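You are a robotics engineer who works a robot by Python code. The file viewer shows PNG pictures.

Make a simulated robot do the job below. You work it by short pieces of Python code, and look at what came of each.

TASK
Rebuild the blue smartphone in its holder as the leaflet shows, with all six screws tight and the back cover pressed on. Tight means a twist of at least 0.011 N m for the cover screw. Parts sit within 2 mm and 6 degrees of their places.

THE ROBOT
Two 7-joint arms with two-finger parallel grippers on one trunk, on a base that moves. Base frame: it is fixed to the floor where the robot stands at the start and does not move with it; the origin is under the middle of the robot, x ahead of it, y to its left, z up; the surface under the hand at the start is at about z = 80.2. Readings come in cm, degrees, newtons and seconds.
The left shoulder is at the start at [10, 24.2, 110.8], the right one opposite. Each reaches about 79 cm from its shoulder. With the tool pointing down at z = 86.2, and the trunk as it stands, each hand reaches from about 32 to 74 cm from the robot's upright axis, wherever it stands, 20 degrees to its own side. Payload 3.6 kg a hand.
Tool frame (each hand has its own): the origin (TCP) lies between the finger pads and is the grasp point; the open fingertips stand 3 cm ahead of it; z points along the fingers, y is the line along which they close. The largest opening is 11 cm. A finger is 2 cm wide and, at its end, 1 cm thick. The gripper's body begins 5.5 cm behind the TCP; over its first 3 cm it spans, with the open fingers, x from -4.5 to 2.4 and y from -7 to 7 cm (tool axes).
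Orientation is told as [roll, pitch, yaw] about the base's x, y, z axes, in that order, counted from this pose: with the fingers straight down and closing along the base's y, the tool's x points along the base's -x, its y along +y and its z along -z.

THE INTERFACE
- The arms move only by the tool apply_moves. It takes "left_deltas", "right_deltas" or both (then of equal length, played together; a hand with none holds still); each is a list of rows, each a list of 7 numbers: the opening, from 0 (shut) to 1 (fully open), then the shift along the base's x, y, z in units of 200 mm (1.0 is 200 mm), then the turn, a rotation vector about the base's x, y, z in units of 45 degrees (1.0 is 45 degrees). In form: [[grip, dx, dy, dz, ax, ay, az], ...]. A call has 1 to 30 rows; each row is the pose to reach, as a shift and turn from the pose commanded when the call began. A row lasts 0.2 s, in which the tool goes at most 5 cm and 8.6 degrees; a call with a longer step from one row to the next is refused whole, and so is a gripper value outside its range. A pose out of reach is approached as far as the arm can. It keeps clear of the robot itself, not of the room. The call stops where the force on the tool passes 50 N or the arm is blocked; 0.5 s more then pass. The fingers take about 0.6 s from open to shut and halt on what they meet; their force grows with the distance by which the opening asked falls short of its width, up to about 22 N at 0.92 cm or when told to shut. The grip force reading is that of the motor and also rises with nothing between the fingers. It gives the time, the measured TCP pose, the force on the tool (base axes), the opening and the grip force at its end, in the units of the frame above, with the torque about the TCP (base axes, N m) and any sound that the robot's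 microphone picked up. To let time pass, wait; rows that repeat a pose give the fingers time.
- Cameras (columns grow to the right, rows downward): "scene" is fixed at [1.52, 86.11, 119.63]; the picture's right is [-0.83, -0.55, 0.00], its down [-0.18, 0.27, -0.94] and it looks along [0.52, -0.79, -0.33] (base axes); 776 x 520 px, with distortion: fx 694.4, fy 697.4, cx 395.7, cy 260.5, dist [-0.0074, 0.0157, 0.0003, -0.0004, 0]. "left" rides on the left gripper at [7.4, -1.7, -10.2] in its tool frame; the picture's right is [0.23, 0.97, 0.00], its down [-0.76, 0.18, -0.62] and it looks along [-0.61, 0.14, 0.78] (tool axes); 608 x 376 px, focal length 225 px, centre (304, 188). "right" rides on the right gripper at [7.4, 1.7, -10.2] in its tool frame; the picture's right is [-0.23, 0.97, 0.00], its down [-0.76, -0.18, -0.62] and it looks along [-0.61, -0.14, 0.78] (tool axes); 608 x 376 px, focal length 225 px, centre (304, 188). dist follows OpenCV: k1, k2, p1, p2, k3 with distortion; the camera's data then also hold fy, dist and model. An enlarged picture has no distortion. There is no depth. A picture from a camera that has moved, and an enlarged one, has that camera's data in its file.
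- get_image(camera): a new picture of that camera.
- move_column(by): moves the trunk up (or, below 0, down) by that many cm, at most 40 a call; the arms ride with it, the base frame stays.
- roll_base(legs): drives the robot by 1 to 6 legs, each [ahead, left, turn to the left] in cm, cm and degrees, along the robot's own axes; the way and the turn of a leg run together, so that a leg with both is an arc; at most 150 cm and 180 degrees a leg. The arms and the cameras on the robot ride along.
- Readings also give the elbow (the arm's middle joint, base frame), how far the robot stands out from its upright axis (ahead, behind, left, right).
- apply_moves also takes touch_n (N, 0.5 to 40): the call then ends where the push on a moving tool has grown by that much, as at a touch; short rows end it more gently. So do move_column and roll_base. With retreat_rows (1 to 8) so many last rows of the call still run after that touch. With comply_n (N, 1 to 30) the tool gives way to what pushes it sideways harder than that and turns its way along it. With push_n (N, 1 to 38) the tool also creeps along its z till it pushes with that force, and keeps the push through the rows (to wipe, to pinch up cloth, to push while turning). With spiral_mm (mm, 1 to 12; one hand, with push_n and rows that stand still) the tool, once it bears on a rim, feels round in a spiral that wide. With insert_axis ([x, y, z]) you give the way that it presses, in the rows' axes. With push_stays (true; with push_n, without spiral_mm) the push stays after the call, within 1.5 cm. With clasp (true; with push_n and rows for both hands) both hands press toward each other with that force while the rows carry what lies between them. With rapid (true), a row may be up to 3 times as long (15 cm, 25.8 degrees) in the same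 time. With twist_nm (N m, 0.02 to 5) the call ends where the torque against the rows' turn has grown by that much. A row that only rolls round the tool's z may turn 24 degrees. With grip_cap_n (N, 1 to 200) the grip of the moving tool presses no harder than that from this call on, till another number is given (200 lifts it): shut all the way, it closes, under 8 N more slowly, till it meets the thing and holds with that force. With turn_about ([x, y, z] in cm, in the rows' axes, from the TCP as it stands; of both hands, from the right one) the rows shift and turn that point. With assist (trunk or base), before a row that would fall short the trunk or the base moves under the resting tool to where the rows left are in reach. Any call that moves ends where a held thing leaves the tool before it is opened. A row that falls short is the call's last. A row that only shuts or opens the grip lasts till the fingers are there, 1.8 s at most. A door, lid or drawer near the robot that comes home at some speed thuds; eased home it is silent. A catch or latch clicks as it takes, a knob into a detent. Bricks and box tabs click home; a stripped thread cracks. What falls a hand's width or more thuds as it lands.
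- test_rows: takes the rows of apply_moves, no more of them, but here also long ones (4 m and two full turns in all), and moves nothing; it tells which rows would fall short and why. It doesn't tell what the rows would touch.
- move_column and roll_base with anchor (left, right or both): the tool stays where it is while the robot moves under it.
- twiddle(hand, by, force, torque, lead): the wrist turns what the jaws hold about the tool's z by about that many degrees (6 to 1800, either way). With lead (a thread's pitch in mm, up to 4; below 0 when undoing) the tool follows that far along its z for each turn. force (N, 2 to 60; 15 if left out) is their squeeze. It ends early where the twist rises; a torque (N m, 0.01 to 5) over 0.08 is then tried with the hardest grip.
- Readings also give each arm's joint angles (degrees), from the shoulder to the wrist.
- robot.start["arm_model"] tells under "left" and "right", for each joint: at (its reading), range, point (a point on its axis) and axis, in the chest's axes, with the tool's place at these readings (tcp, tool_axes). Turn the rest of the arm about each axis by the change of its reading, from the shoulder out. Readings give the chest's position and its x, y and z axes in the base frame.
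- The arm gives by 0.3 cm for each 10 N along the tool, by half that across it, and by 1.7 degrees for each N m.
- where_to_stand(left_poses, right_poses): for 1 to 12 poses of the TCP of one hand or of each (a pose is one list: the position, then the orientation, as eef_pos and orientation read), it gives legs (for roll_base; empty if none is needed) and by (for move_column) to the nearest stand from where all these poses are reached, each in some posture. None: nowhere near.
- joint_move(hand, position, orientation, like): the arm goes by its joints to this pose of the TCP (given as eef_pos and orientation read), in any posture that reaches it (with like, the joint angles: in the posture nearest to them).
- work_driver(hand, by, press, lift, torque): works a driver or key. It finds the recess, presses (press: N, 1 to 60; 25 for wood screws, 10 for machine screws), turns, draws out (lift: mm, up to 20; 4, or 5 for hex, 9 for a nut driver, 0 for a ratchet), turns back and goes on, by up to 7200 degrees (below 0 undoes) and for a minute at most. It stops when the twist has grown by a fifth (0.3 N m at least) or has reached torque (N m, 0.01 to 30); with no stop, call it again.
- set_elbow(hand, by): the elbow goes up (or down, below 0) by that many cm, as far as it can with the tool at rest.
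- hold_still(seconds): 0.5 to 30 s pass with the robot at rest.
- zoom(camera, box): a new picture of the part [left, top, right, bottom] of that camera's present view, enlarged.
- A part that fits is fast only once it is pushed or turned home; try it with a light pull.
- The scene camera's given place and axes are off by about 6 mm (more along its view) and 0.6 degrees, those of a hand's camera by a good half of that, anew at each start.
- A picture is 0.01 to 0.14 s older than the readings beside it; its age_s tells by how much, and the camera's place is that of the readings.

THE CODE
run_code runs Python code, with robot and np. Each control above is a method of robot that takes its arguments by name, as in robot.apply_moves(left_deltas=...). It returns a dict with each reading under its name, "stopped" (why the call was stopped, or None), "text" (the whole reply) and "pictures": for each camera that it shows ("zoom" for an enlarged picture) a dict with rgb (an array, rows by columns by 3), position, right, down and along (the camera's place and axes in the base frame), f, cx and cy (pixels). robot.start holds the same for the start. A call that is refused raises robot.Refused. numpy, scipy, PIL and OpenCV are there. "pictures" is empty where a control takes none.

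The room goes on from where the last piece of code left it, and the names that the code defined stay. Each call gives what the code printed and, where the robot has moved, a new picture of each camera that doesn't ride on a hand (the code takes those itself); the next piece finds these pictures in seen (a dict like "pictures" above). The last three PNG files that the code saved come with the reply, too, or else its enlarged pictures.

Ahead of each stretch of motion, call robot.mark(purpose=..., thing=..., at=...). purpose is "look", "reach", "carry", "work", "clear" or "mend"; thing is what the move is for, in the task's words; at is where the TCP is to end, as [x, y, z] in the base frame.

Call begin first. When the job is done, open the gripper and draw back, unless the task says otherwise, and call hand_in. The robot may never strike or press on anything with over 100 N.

Request:
begin()

```text
The code runs in /workdir/runs/start0.
time_s: 0.0
left_eef_pos: [34.49, 22.57, 113.41]
left_orientation: [-0.1, 0.2, 0.1]
left_force: [-0.1, -0.6, -0.6]
left_ft_torque: [0.0, 0.0, 0.01]
left_finger_gap: 11.0
left_grip_force: 0.0
left_joint angles: [131.3, 55.1, -74.6, 125.4, -107.5, 141.8, -155.7]
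left_elbow: [27.25, 48.06, 121.11]
right_eef_pos: [47.03, -8.26, 106.74]
right_orientation: [0.1, 0.0, 0.0]
right_force: [-0.6, -0.2, -0.4]
right_ft_torque: [-0.01, -0.01, 0.0]
right_finger_gap: 11.0
right_grip_force: 0.1
right_joint angles: [133.4, 25.1, -100.5, 100.1, -96.6, 107.3, -142.2]
right_elbow: [35.38, -34.83, 125.31]
trunk travel left (down, up): [-22.5, 53.8]
robot x, y, heading: [0.09, 0.2, 0.1]
stands out: [52.9, 27.0, 54.9, 41.2]
chest position: [8.12, 0.02, 111.19]
chest axes: [[0.9747, 0.0, -0.2234], [0.0, 1.0, -0.0001], [0.2234, 0.0001, 0.9747]]
at 0 s; pictures: scene
```

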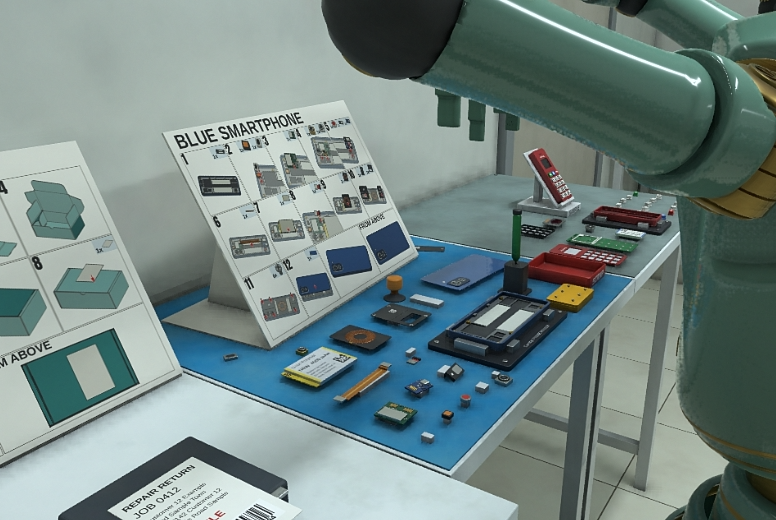

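```python
from PIL import Image
import json
print(robot.start.keys())
def save(p,name):
    Image.fromarray(np.asarray(p['rgb']).astype(np.uint8)).save(name)
def info(p):
    return {k:(np.round(v,3).tolist() if not isinstance(v,str) else v) for k,v in p.items() if k!='rgb'}
L0=robot.get_image(camera='left')['pictures']['left']; R0=robot.get_image(camera='right')['pictures']['right']
save(L0,'L0.png'); save(R0,'R0.png')
print(info(L0)); print(info(R0))
z=robot.zoom(camera='scene',box=[150,90,430,360])
print(z['text'])
save(z['pictures']['zoom'],'z0.png'); print(info(z['pictures']['zoom']), z['pictures']['zoom']['rgb'].shape)
print(robot.start['arm_model'])
```

```text
dict_keys(['stopped', 'text', 'time_s', 'left_eef_pos', 'left_orientation', 'left_force', 'left_ft_torque', 'left_finger_gap', 'left_grip_force', 'left_joint angles', 'left_elbow', 'right_eef_pos', 'right_orientation', 'right_force', 'right_ft_torque', 'right_finger_gap', 'right_grip_force', 'right_joint angles', 'right_elbow', 'trunk travel left (down, up)', 'robot x, y, heading', 'stands out', 'chest position', 'chest axes', 'pictures', 'arm_model'])
{'position': [27.06, 20.72, 123.6], 'right': [-0.229, 0.973, 0.001], 'down': [0.763, 0.179, 0.621], 'along': [0.605, 0.143, -0.784], 'f': 224.7, 'cx': 304.0, 'cy': 188.0, 'age_s': 0.083}
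{'position': [39.59, -6.39, 116.97], 'right': [0.227, 0.974, -0.001], 'down': [0.762, -0.177, 0.623], 'along': [0.607, -0.142, -0.782], 'f': 224.7, 'cx': 304.0, 'cy': 188.0, 'age_s': 0.101}
1.93 times; it has an f, cx and cy of its own
{'position': [1.52, 86.11, 119.63], 'right': [-0.833, -0.554, 0.0], 'down': [-0.182, 0.273, -0.945], 'along': [0.523, -0.787, -0.328], 'f': 1340.7, 'cx': 592.1, 'cy': 328.0, 'age_s': 0.098} (519, 776, 3)
{'left': {'at': [131.29, 55.09, -74.55, 125.41, -107.51, 141.78, -155.69], 'range': [[-66.0, 170.0], [-23.0, 147.0], [-147.0, 147.0], [2.0, 144.0], [-164.0, 164.0], [-164.0, 164.0], [-172.0, 172.0]], 'point': [[1.93, 17.36, 0.02], [1.93, 24.16, 0.02], [5.95, 31.84, 3.56], [16.56, 48.14, 13.92], [19.13, 40.63, 19.44], [20.92, 22.52, 26.67], [22.14, 22.51, 21.31]], 'axis': [[0.0, -1.0, -0.0001], [-0.6603, -0.0001, 0.751], [-0.4298, -0.82, -0.378], [0.8005, -0.1524, -0.5796], [-0.0913, 0.9248, -0.3693], [0.2349, 0.7901, 0.5661], [-0.2229, 0.0008, 0.9748]], 'slides': [False, False, False, False, False, False, False], 'tcp': [25.15, 22.5, 8.15], 'tool_axes': [[-0.9748, -0.0016, -0.2229], [-0.0014, 1.0, -0.0011], [0.2229, -0.0008, -0.9748]]}, 'right': {'at': [133.41, 25.1, -100.52, 100.1, -96.64, 107.35, -142.19], 'range': [[-66.0, 170.0], [-23.0, 147.0], [-147.0, 147.0], [2.0, 144.0], [-164.0, 164.0], [-164.0, 164.0], [-172.0, 172.0]], 'point': [[1.93, -17.38, 0.01], [1.93, -24.18, 0.01], [8.08, -28.15, 5.84], [23.69, -34.82, 19.89], [28.62, -26.82, 22.15], [34.62, -8.19, 22.99], [35.85, -8.19, 17.63]], 'axis': [[0.0, -1.0, -0.0001], [0.6877, 0.0001, -0.726], [0.6575, -0.4242, 0.6227], [-0.6199, 0.1653, 0.7671], [0.3064, 0.9509, 0.0427], [-0.406, 0.684, -0.606], [0.223, -0.0001, -0.9748]], 'slides': [False, False, False, False, False, False, False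], 'tcp': [38.86, -8.2, 4.47], 'tool_axes': [[-0.9748, -0.0002, -0.223], [-0.0002, 1.0, -0.0001], [0.223, -0.0001, -0.9748]]}}
at 0 s; pictures: L0.png, R0.png, z0.png
```

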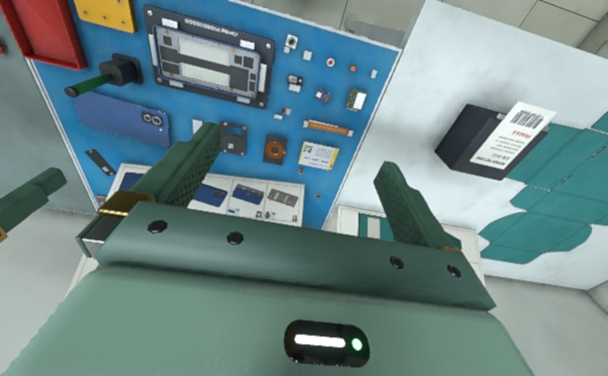

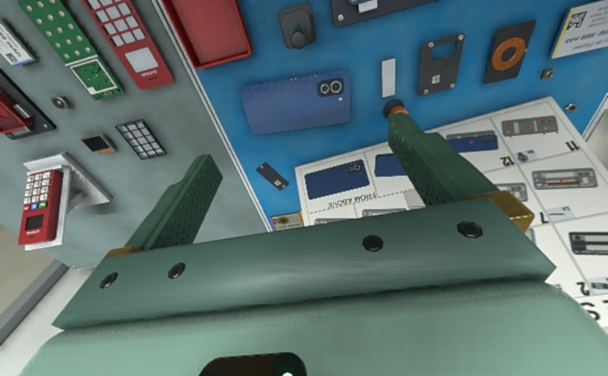

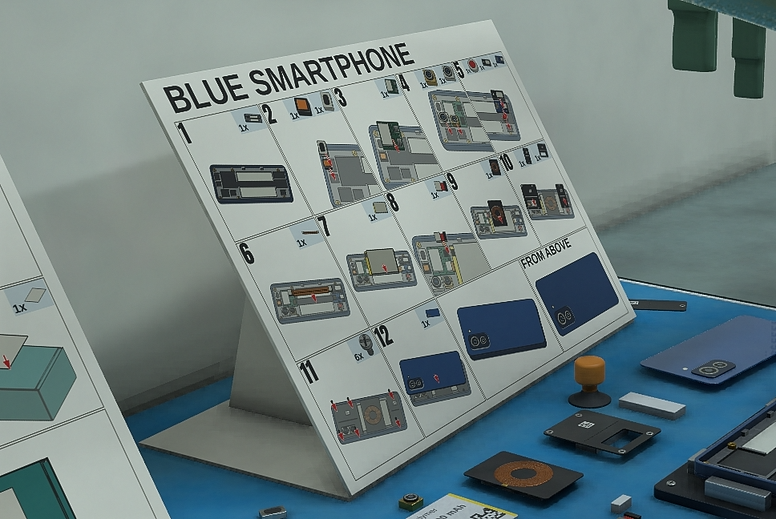

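```python
def zm(cam,box,name=None):
    z=robot.zoom(camera=cam,box=[int(b) for b in box])['pictures']['zoom']
    if name: save(z,name)
    return z
zm('scene',[175,125,305,212],'a.png');zm('scene',[265,105,395,192],'b.png');zm('scene',[205,185,335,272],'c.png')
```

```text
at 0 s; pictures: a.png, b.png, c.png
```

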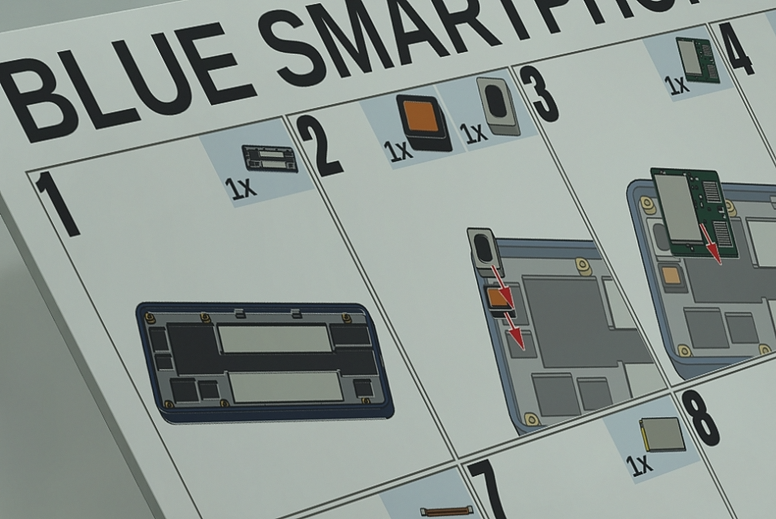

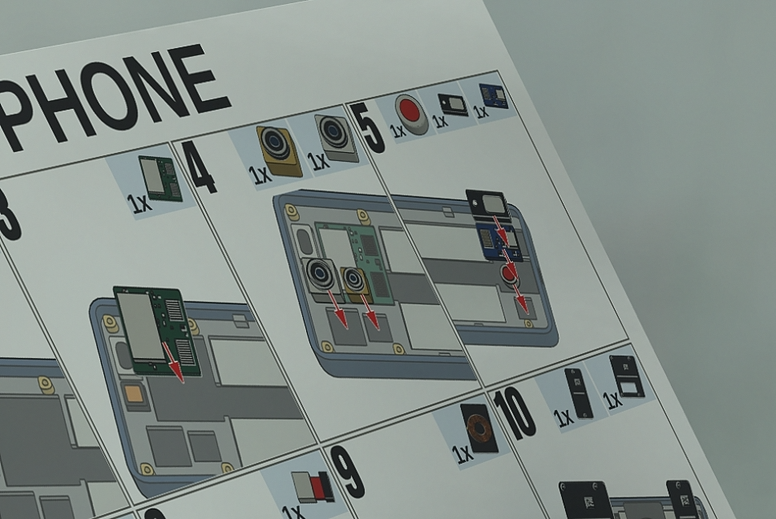

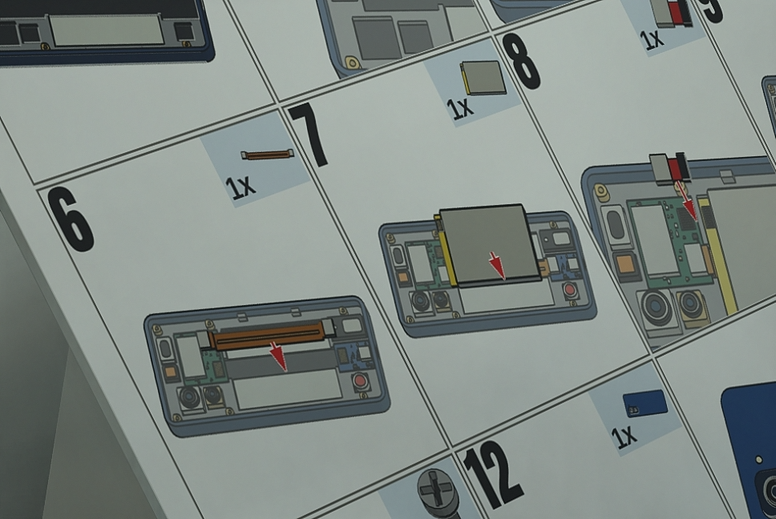

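```python
import cv2
def A(v): return np.array(v,float)
def proj(p,X):
    X=A(X); d=X-A(p['position'])
    z=d@A(p['along'])
    return np.stack([p['cx']+p['f']*(d@A(p['right']))/z, p['cy']+p.get('fy',p['f'])*(d@A(p['down']))/z],-1)
def ray(p,uv):
    uv=A(uv)
    x=(uv[...,0]-p['cx'])/p['f']; y=(uv[...,1]-p['cy'])/p.get('fy',p['f'])
    return x[...,None]*A(p['right'])+y[...,None]*A(p['down'])+A(p['along'])
def hit(p,uv,z):
    r=ray(p,uv); o=A(p['position'])
    t=(z-o[2])/r[...,2]
    return o+t[...,None]*r
zz=zm('scene',[150,90,430,360])
print(zz['position'],zz['right'],zz['down'],zz['along'])
# corners in z0.png
c=A([[141,81],[491,20],[636,317],[352,495]])
rs=ray(zz,c)
# make mosaic
tiles=[]
for y0 in range(90,350,80):
    for x0 in range(155,420,120):
        tiles.append(zm('scene',[x0,y0,x0+129,y0+87]))
W,H=2400,1700
# homography from sheet coords to ray coords
src=A([[0,0],[W,0],[W,H],[0,H]]).astype(np.float32)
Hm=cv2.getPerspectiveTransform(src,c.astype(np.float32))
gx,gy=np.meshgrid(np.arange(W),np.arange(H))
g=np.stack([gx,gy,np.ones_like(gx)],-1)@Hm.T; g=g[...,:2]/g[...,2:]
P=A(zz['position'])+ray(zz,g)*50
out=np.zeros((H,W,3),np.uint8)
for t in tiles:
    uv=proj(t,P).astype(np.float32); h,w=t['rgb'].shape[:2]
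    m=(uv[...,0]>2)&(uv[...,0]<w-3)&(uv[...,1]>2)&(uv[...,1]<h-3)
    im=cv2.remap(np.asarray(t['rgb']),uv[...,0],uv[...,1],cv2.INTER_CUBIC)
    out[m]=im[m]
sheet=out
Image.fromarray(np.clip(out*1.35,0,255).astype(np.uint8)).save('sheet.png')
sh=np.clip(out*1.35,0,255).astype(np.uint8)
Image.fromarray(sh[180:720,0:1250]).save('a.png')
Image.fromarray(sh[180:720,1150:2400]).save('b.png')
Image.fromarray(sh).resize((1500,1062)).save('c.png')
```

```text
[  1.52  86.11 119.63] [-0.8327 -0.5538  0.    ] [-0.1817  0.2732 -0.9446] [ 0.5231 -0.7866 -0.3281]
at 0 s; pictures: a.png, b.png, c.png
```

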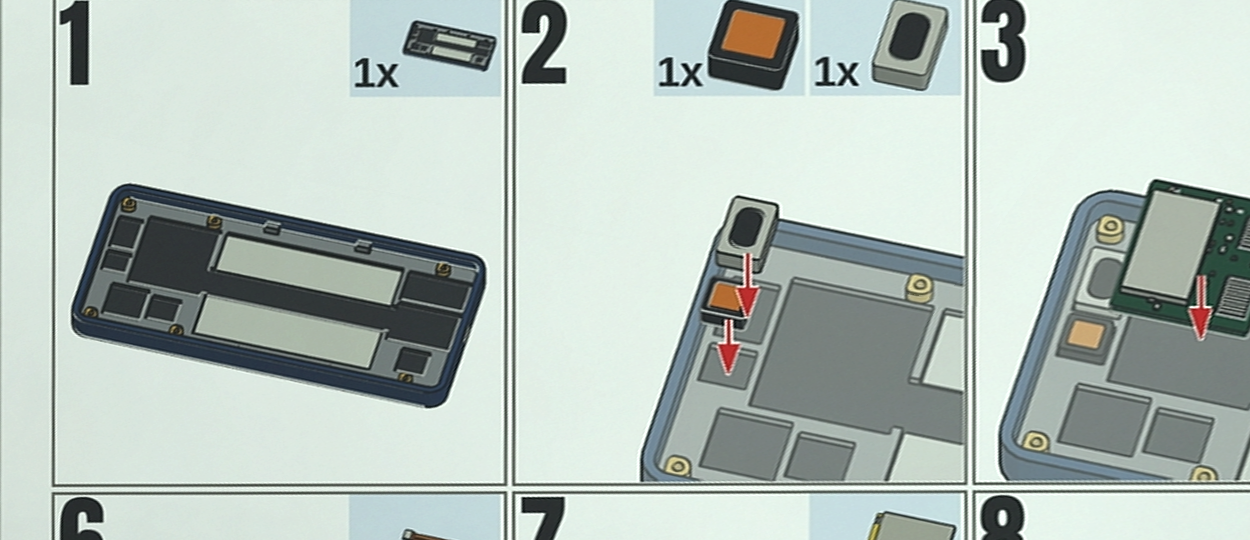

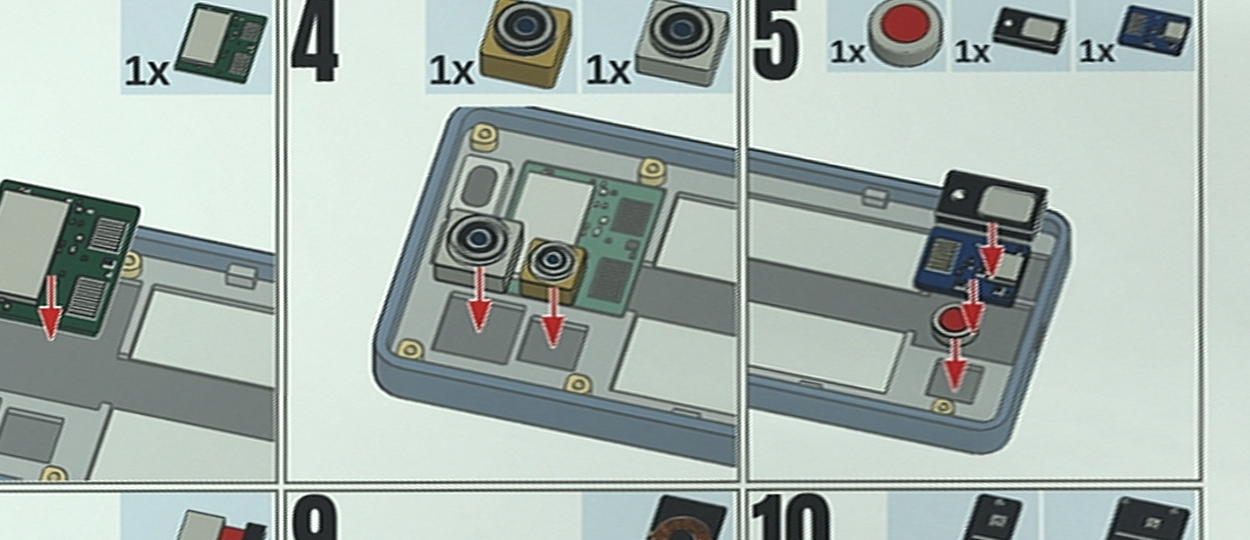

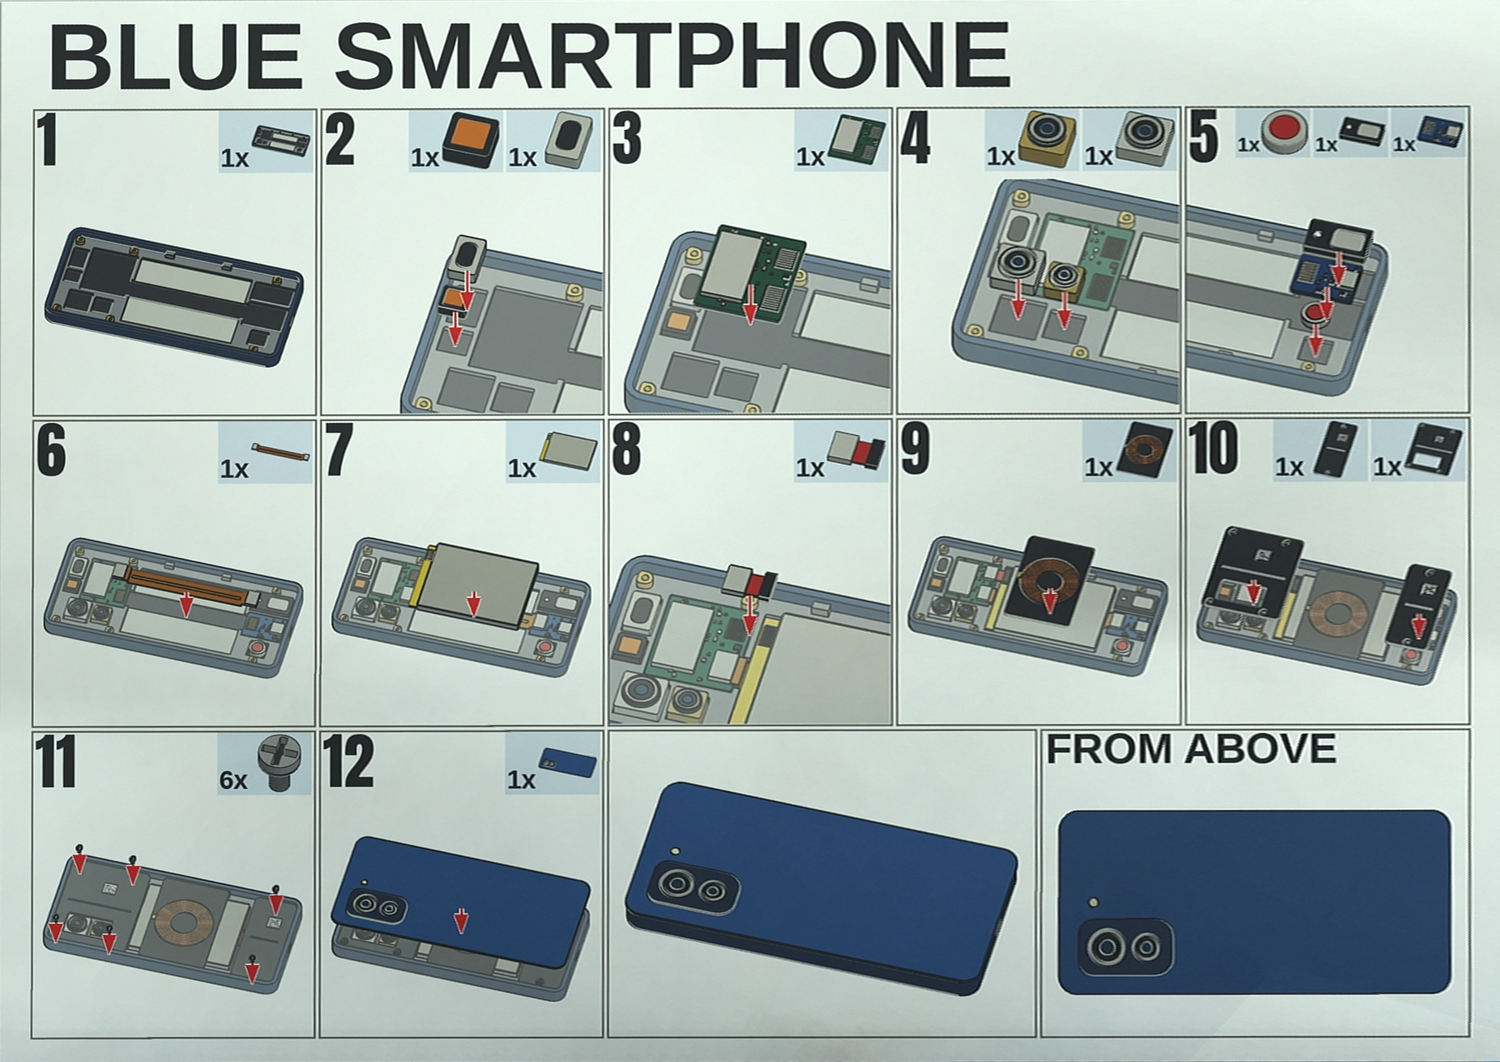

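```python
def crop(img,box,name,s=2):
    im=Image.fromarray(img).crop(box); im.resize((int(im.width*s),int(im.height*s)),Image.BICUBIC).save(name)
crop(sh,(40,670,980,1170),'a.png',1.7); crop(sh,(960,670,1900,1170),'b.png',1.7); 
im=np.concatenate([sh[670:1170,1880:2380],sh[1165:1665,40:540]],1); crop(im,(0,0,1000,500),'c.png',1.7)
```

```text
at 0 s; pictures: a.png, b.png, c.png
```

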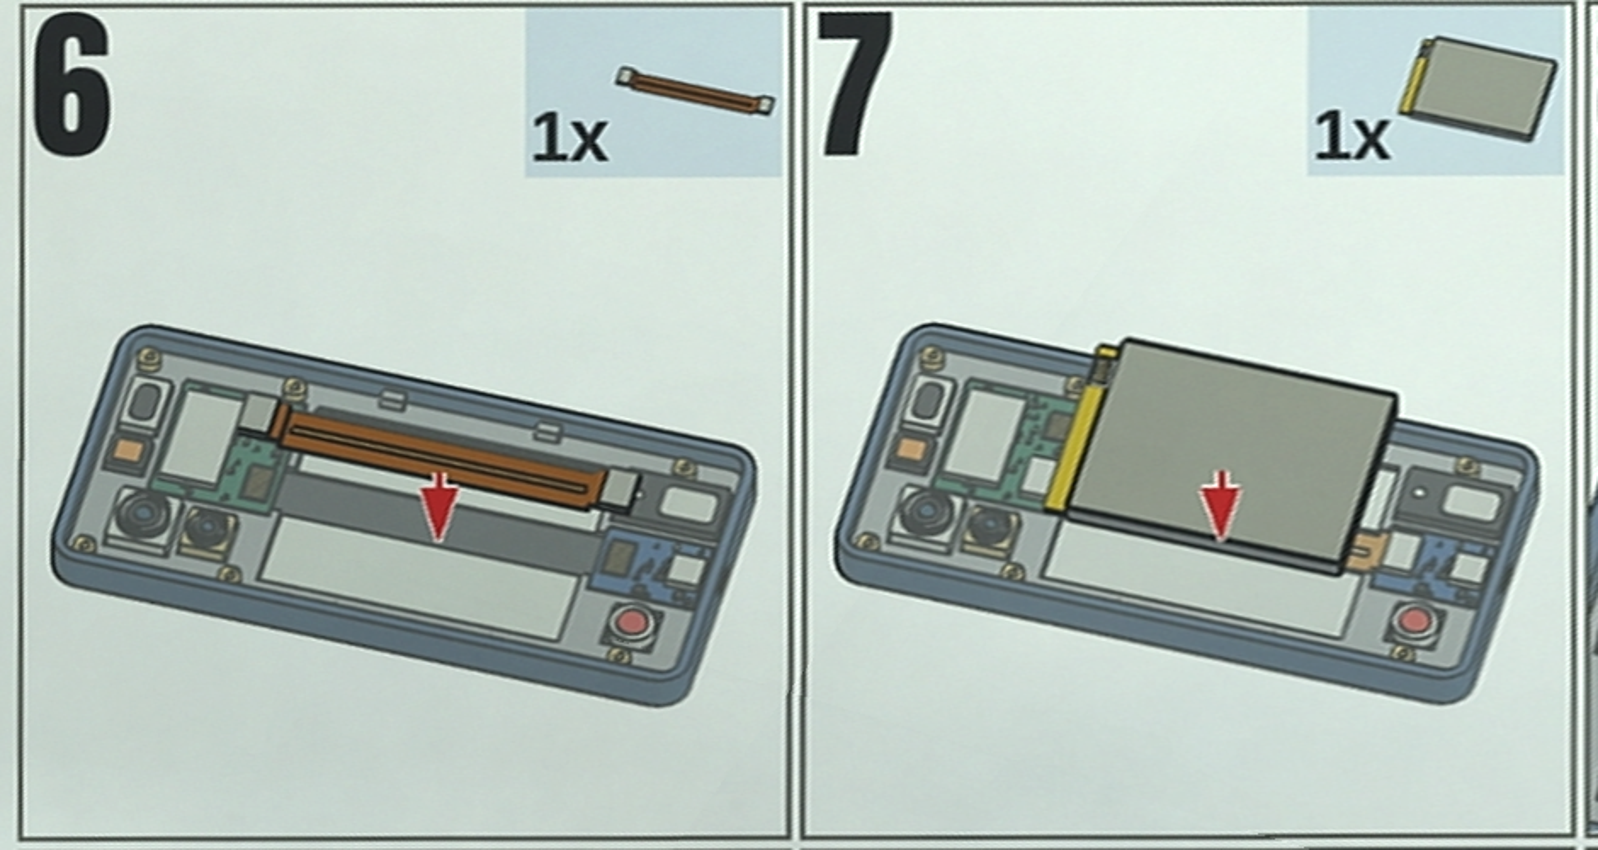

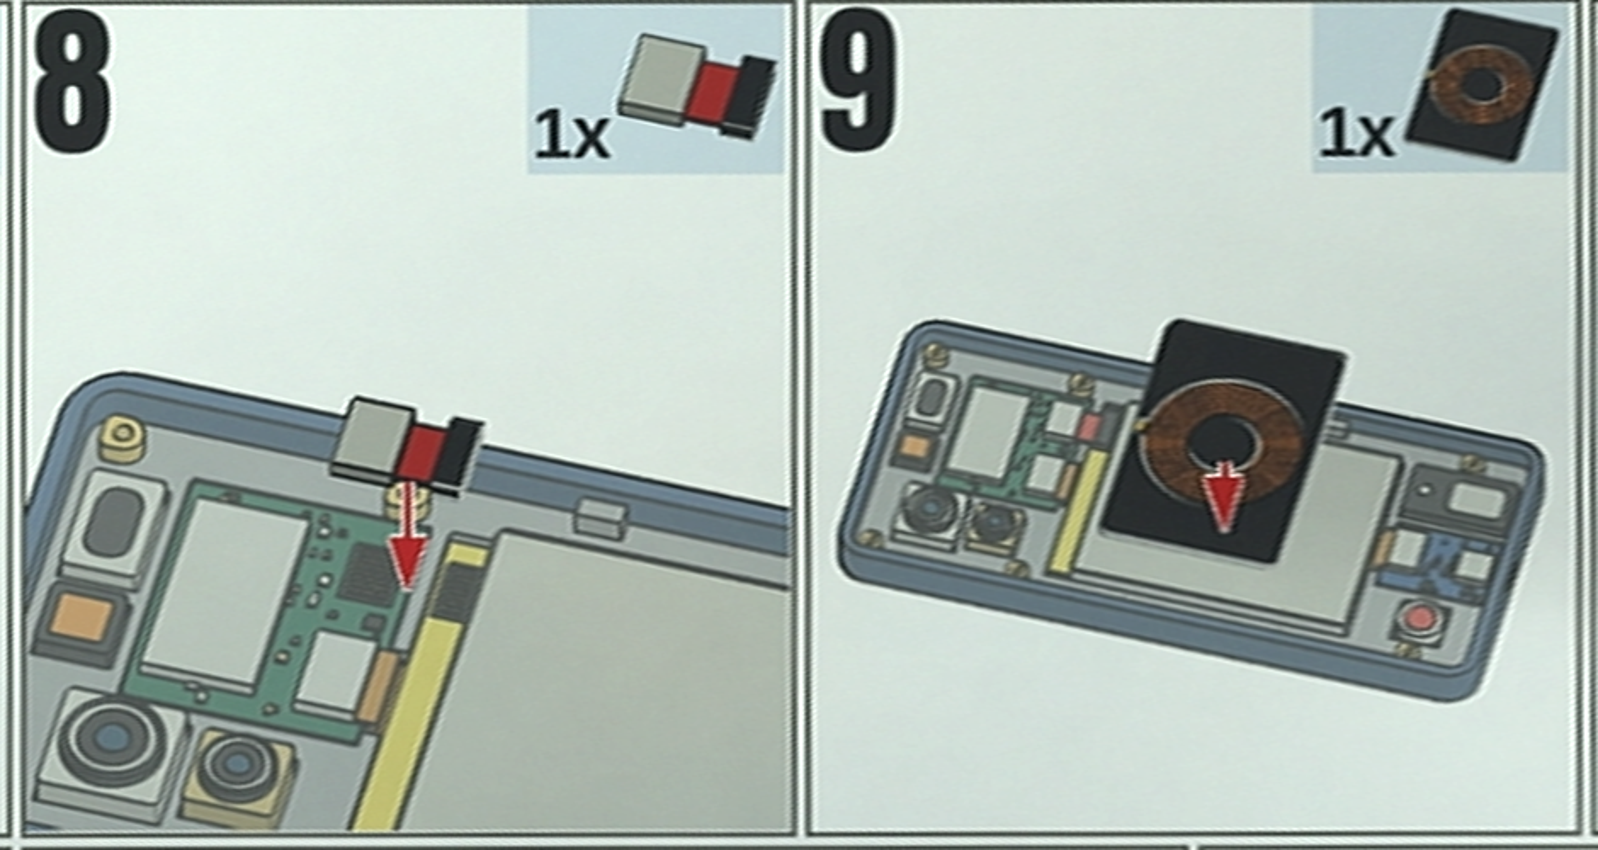

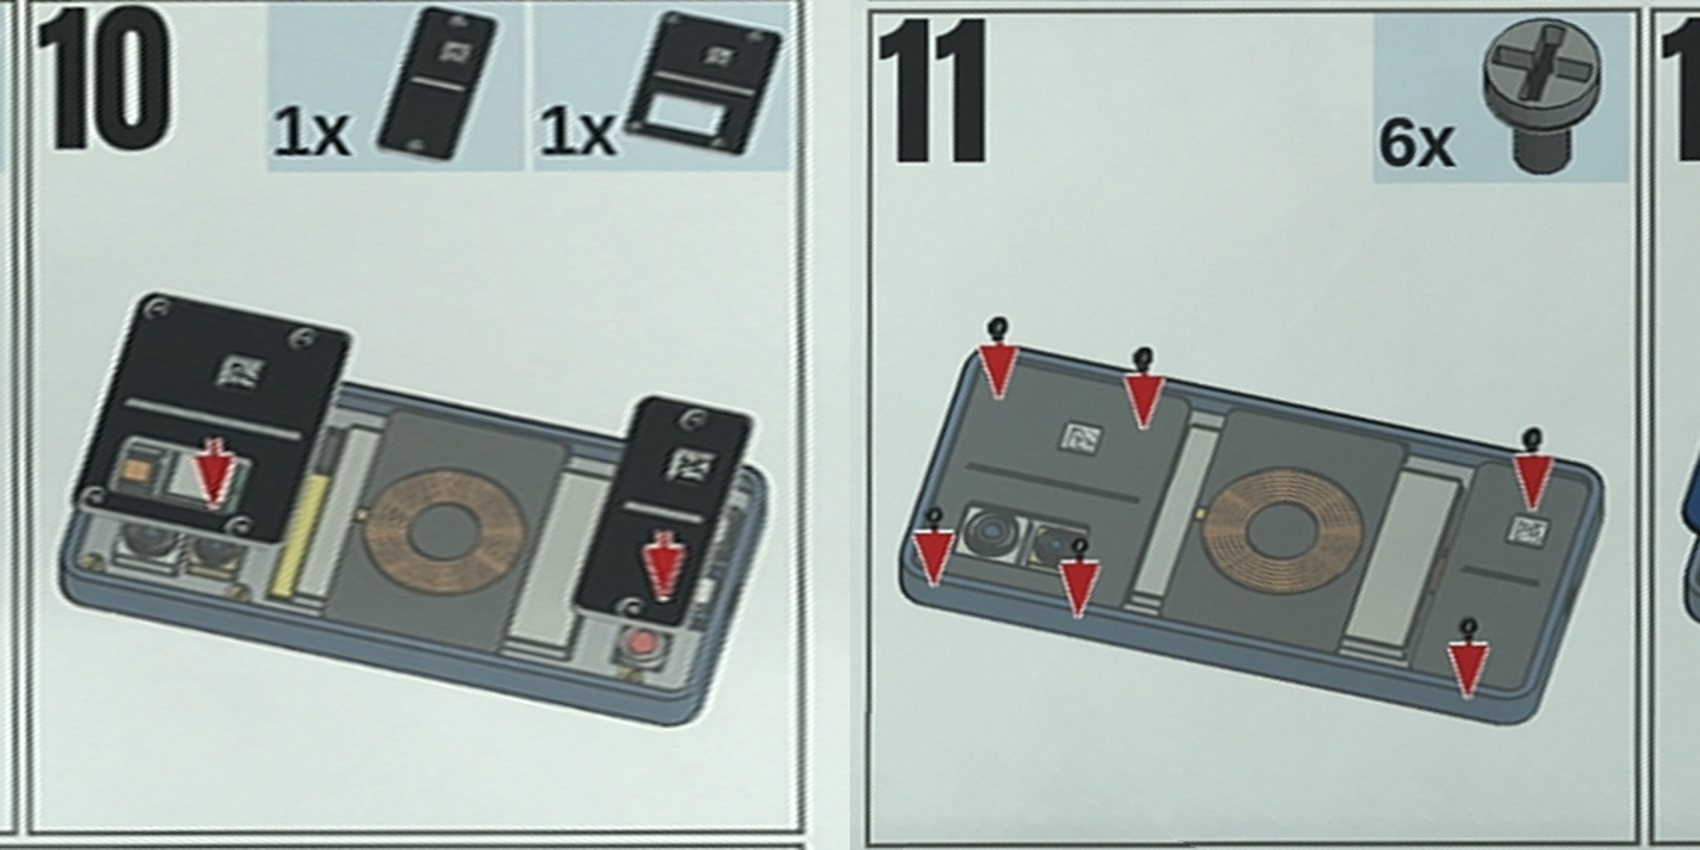

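```python
zm('scene',[370,330,530,450],'a.png');zm('scene',[420,270,590,380],'b.png');zm('scene',[470,190,650,320],'c.png')
```

```text
at 0 s; pictures: a.png, b.png, c.png
```

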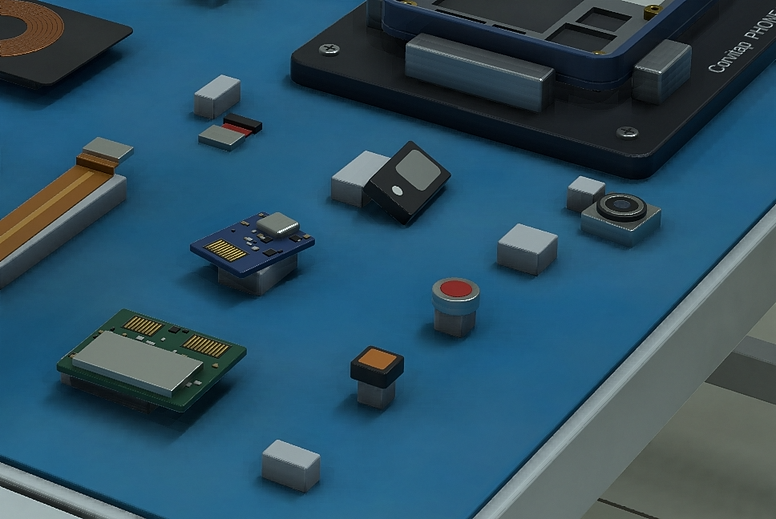

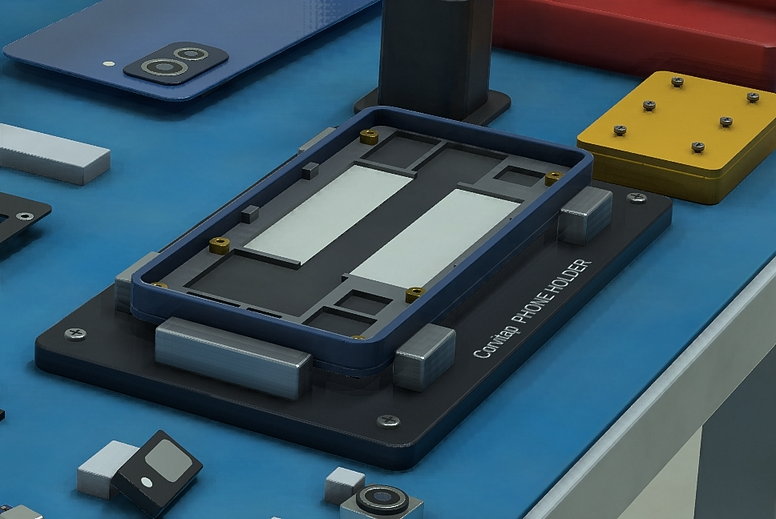

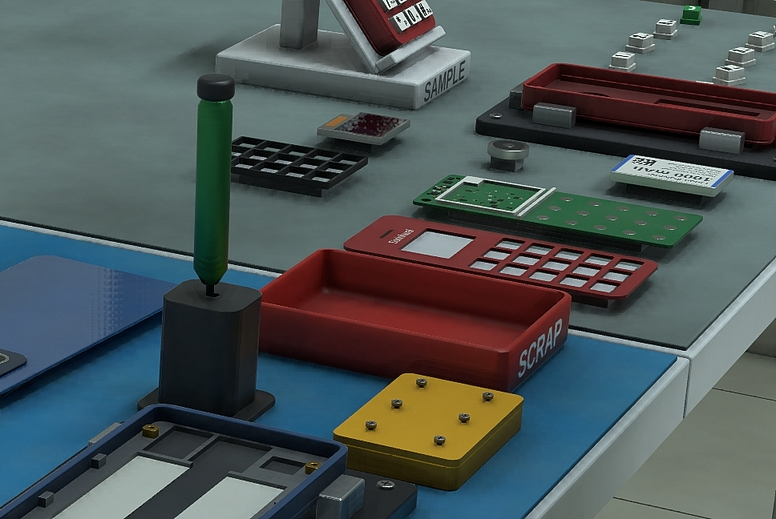

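```python
zm('scene',[210,310,400,420],'a.png');zm('scene',[345,235,510,345],'b.png');zm('left',[130,0,400,200],'c.png')
```

```text
at 0 s; pictures: a.png, b.png, c.png
```

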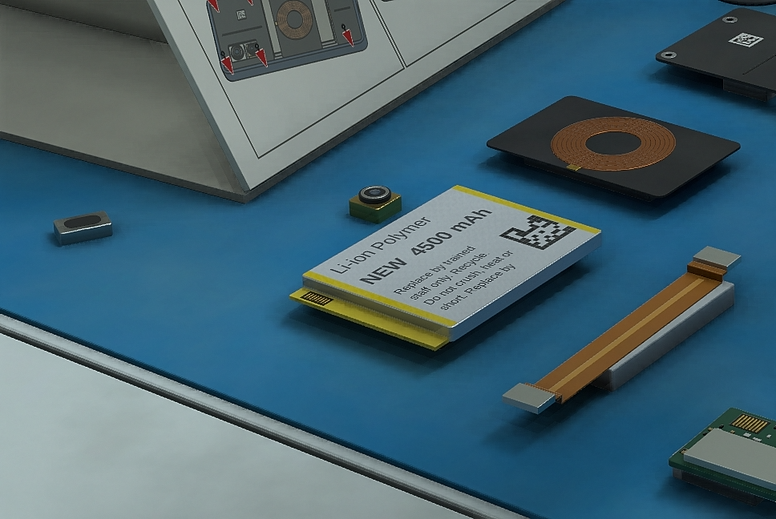

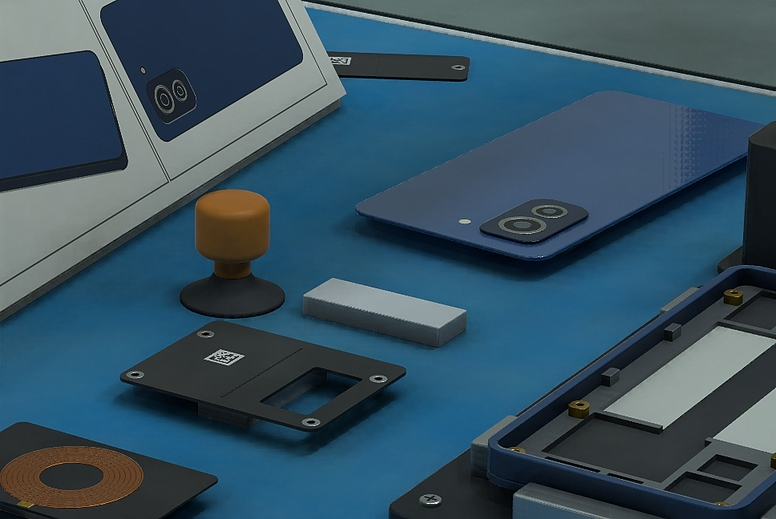

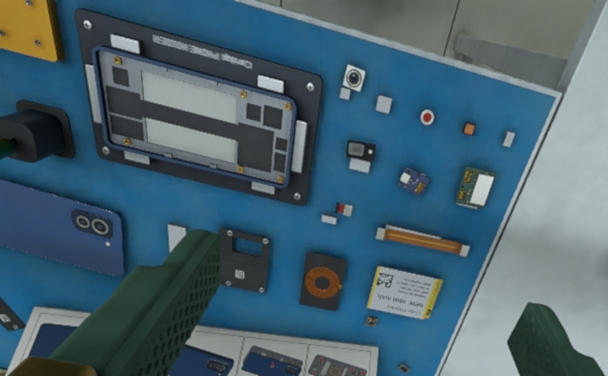

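```python
from PIL import ImageDraw
SZ={'left':(608,376),'right':(608,376),'scene':(776,520)}
def campose(cam):
    return robot.get_image(camera=cam)['pictures'][cam]
def tiles_for(cam,base,X,mag=6):
    # enlarged tiles that cover world points X
    uv=proj(base,X.reshape(-1,3)); w,h=SZ[cam]
    ok=(uv[:,0]>-5)&(uv[:,0]<w+5)&(uv[:,1]>-5)&(uv[:,1]<h+5)
    uv=uv[ok]
    tw,th=int(np.ceil(w/mag)),int(np.ceil(h/mag))
    T=[]
    if len(uv)==0: return T
    x0,y0=np.maximum(uv.min(0)-3,0); x1,y1=np.minimum(uv.max(0)+3,[w,h])
    nx=max(1,int(np.ceil((x1-x0-tw)/(tw-10)))+1); ny=max(1,int(np.ceil((y1-y0-th)/(th-8)))+1)
    xs=np.linspace(x0,x1-tw,nx) if nx>1 else [(x0+x1-tw)/2]
    ys=np.linspace(y0,y1-th,ny) if ny>1 else [(y0+y1-th)/2]
    for y in ys:
        for x in xs:
            x=int(np.clip(round(x),0,w-tw)); y_=int(np.clip(round(y),0,h-th))
            if ((uv[:,0]>x-2)&(uv[:,0]<x+tw+2)&(uv[:,1]>y_-2)&(uv[:,1]<y_+th+2)).any():
                T.append(zm(cam,[x,y_,x+tw,y_+th]))
    return T
def grid(x0,x1,y0,y1,z,s):
    # picture: up = +x, left = +y ; s px per cm
    H=int(round((x1-x0)*s)); W=int(round((y1-y0)*s))
    gy,gx=np.meshgrid(y1-(np.arange(W)+.5)/s, x1-(np.arange(H)+.5)/s)
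    return np.stack([gx,gy,np.full_like(gx,z)],-1)
def render(T,P):
    out=np.zeros(P.shape[:2]+(3,),np.float32); wt=np.zeros(P.shape[:2],np.float32)
    for t in T:
        uv=proj(t,P).astype(np.float32); h,w=t['rgb'].shape[:2]
        m=np.clip(np.minimum(np.minimum(uv[...,0],w-1-uv[...,0]),np.minimum(uv[...,1],h-1-uv[...,1]))-1,0,30)
        if m.max()<=0: continue
        im=cv2.remap(np.asarray(t['rgb']),uv[...,0],uv[...,1],cv2.INTER_LINEAR)
        out+=im*m[...,None]; wt+=m
    return (out/np.maximum(wt,1e-6)[...,None]).astype(np.uint8)
def ticks(img,x0,x1,y0,y1,s,step,gain=1.0,lines=False):
    im=Image.fromarray(np.clip(255*(img/255.)**(1/gain),0,255).astype(np.uint8)); d=ImageDraw.Draw(im)
    for x in np.arange(np.ceil(x0/step)*step,x1,step):
        v=(x1-x)*s; d.line([(0,v),(8,v)],fill=(255,255,0)); d.text((10,v-5),'%g'%round(x,2),fill=(255,255,0))
        for y in np.arange(np.ceil(y0/step)*step,y1,step):
            u=(y1-y)*s
            if lines: d.line([(u-2,v),(u+2,v)],fill=(255,255,0)); d.line([(u,v-2),(u,v+2)],fill=(255,255,0))
    for y in np.arange(np.ceil(y0/step)*step,y1,step):
        u=(y1-y)*s; d.line([(u,0),(u,8)],fill=(255,255,0)); d.text((u-6,10),'%g'%round(y,2),fill=(255,255,0))
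    return im
box=(26,72,-22,36)
Pc=grid(*box,80.7,2)
S0=campose('scene')
TL0=tiles_for('left',L0,Pc); TR0=tiles_for('right',R0,Pc); TS0=tiles_for('scene',S0,Pc)
print(len(TL0),len(TR0),len(TS0))
P=grid(*box,80.7,26)
for T,n in ((TL0,'a'),(TR0,'b'),(TS0,'c')):
    ticks(render(T,P),*box,26,2,1.3,True).save(n+'.png')
```

```text
20 20 15
at 0 s; pictures: a.png, b.png, c.png
```

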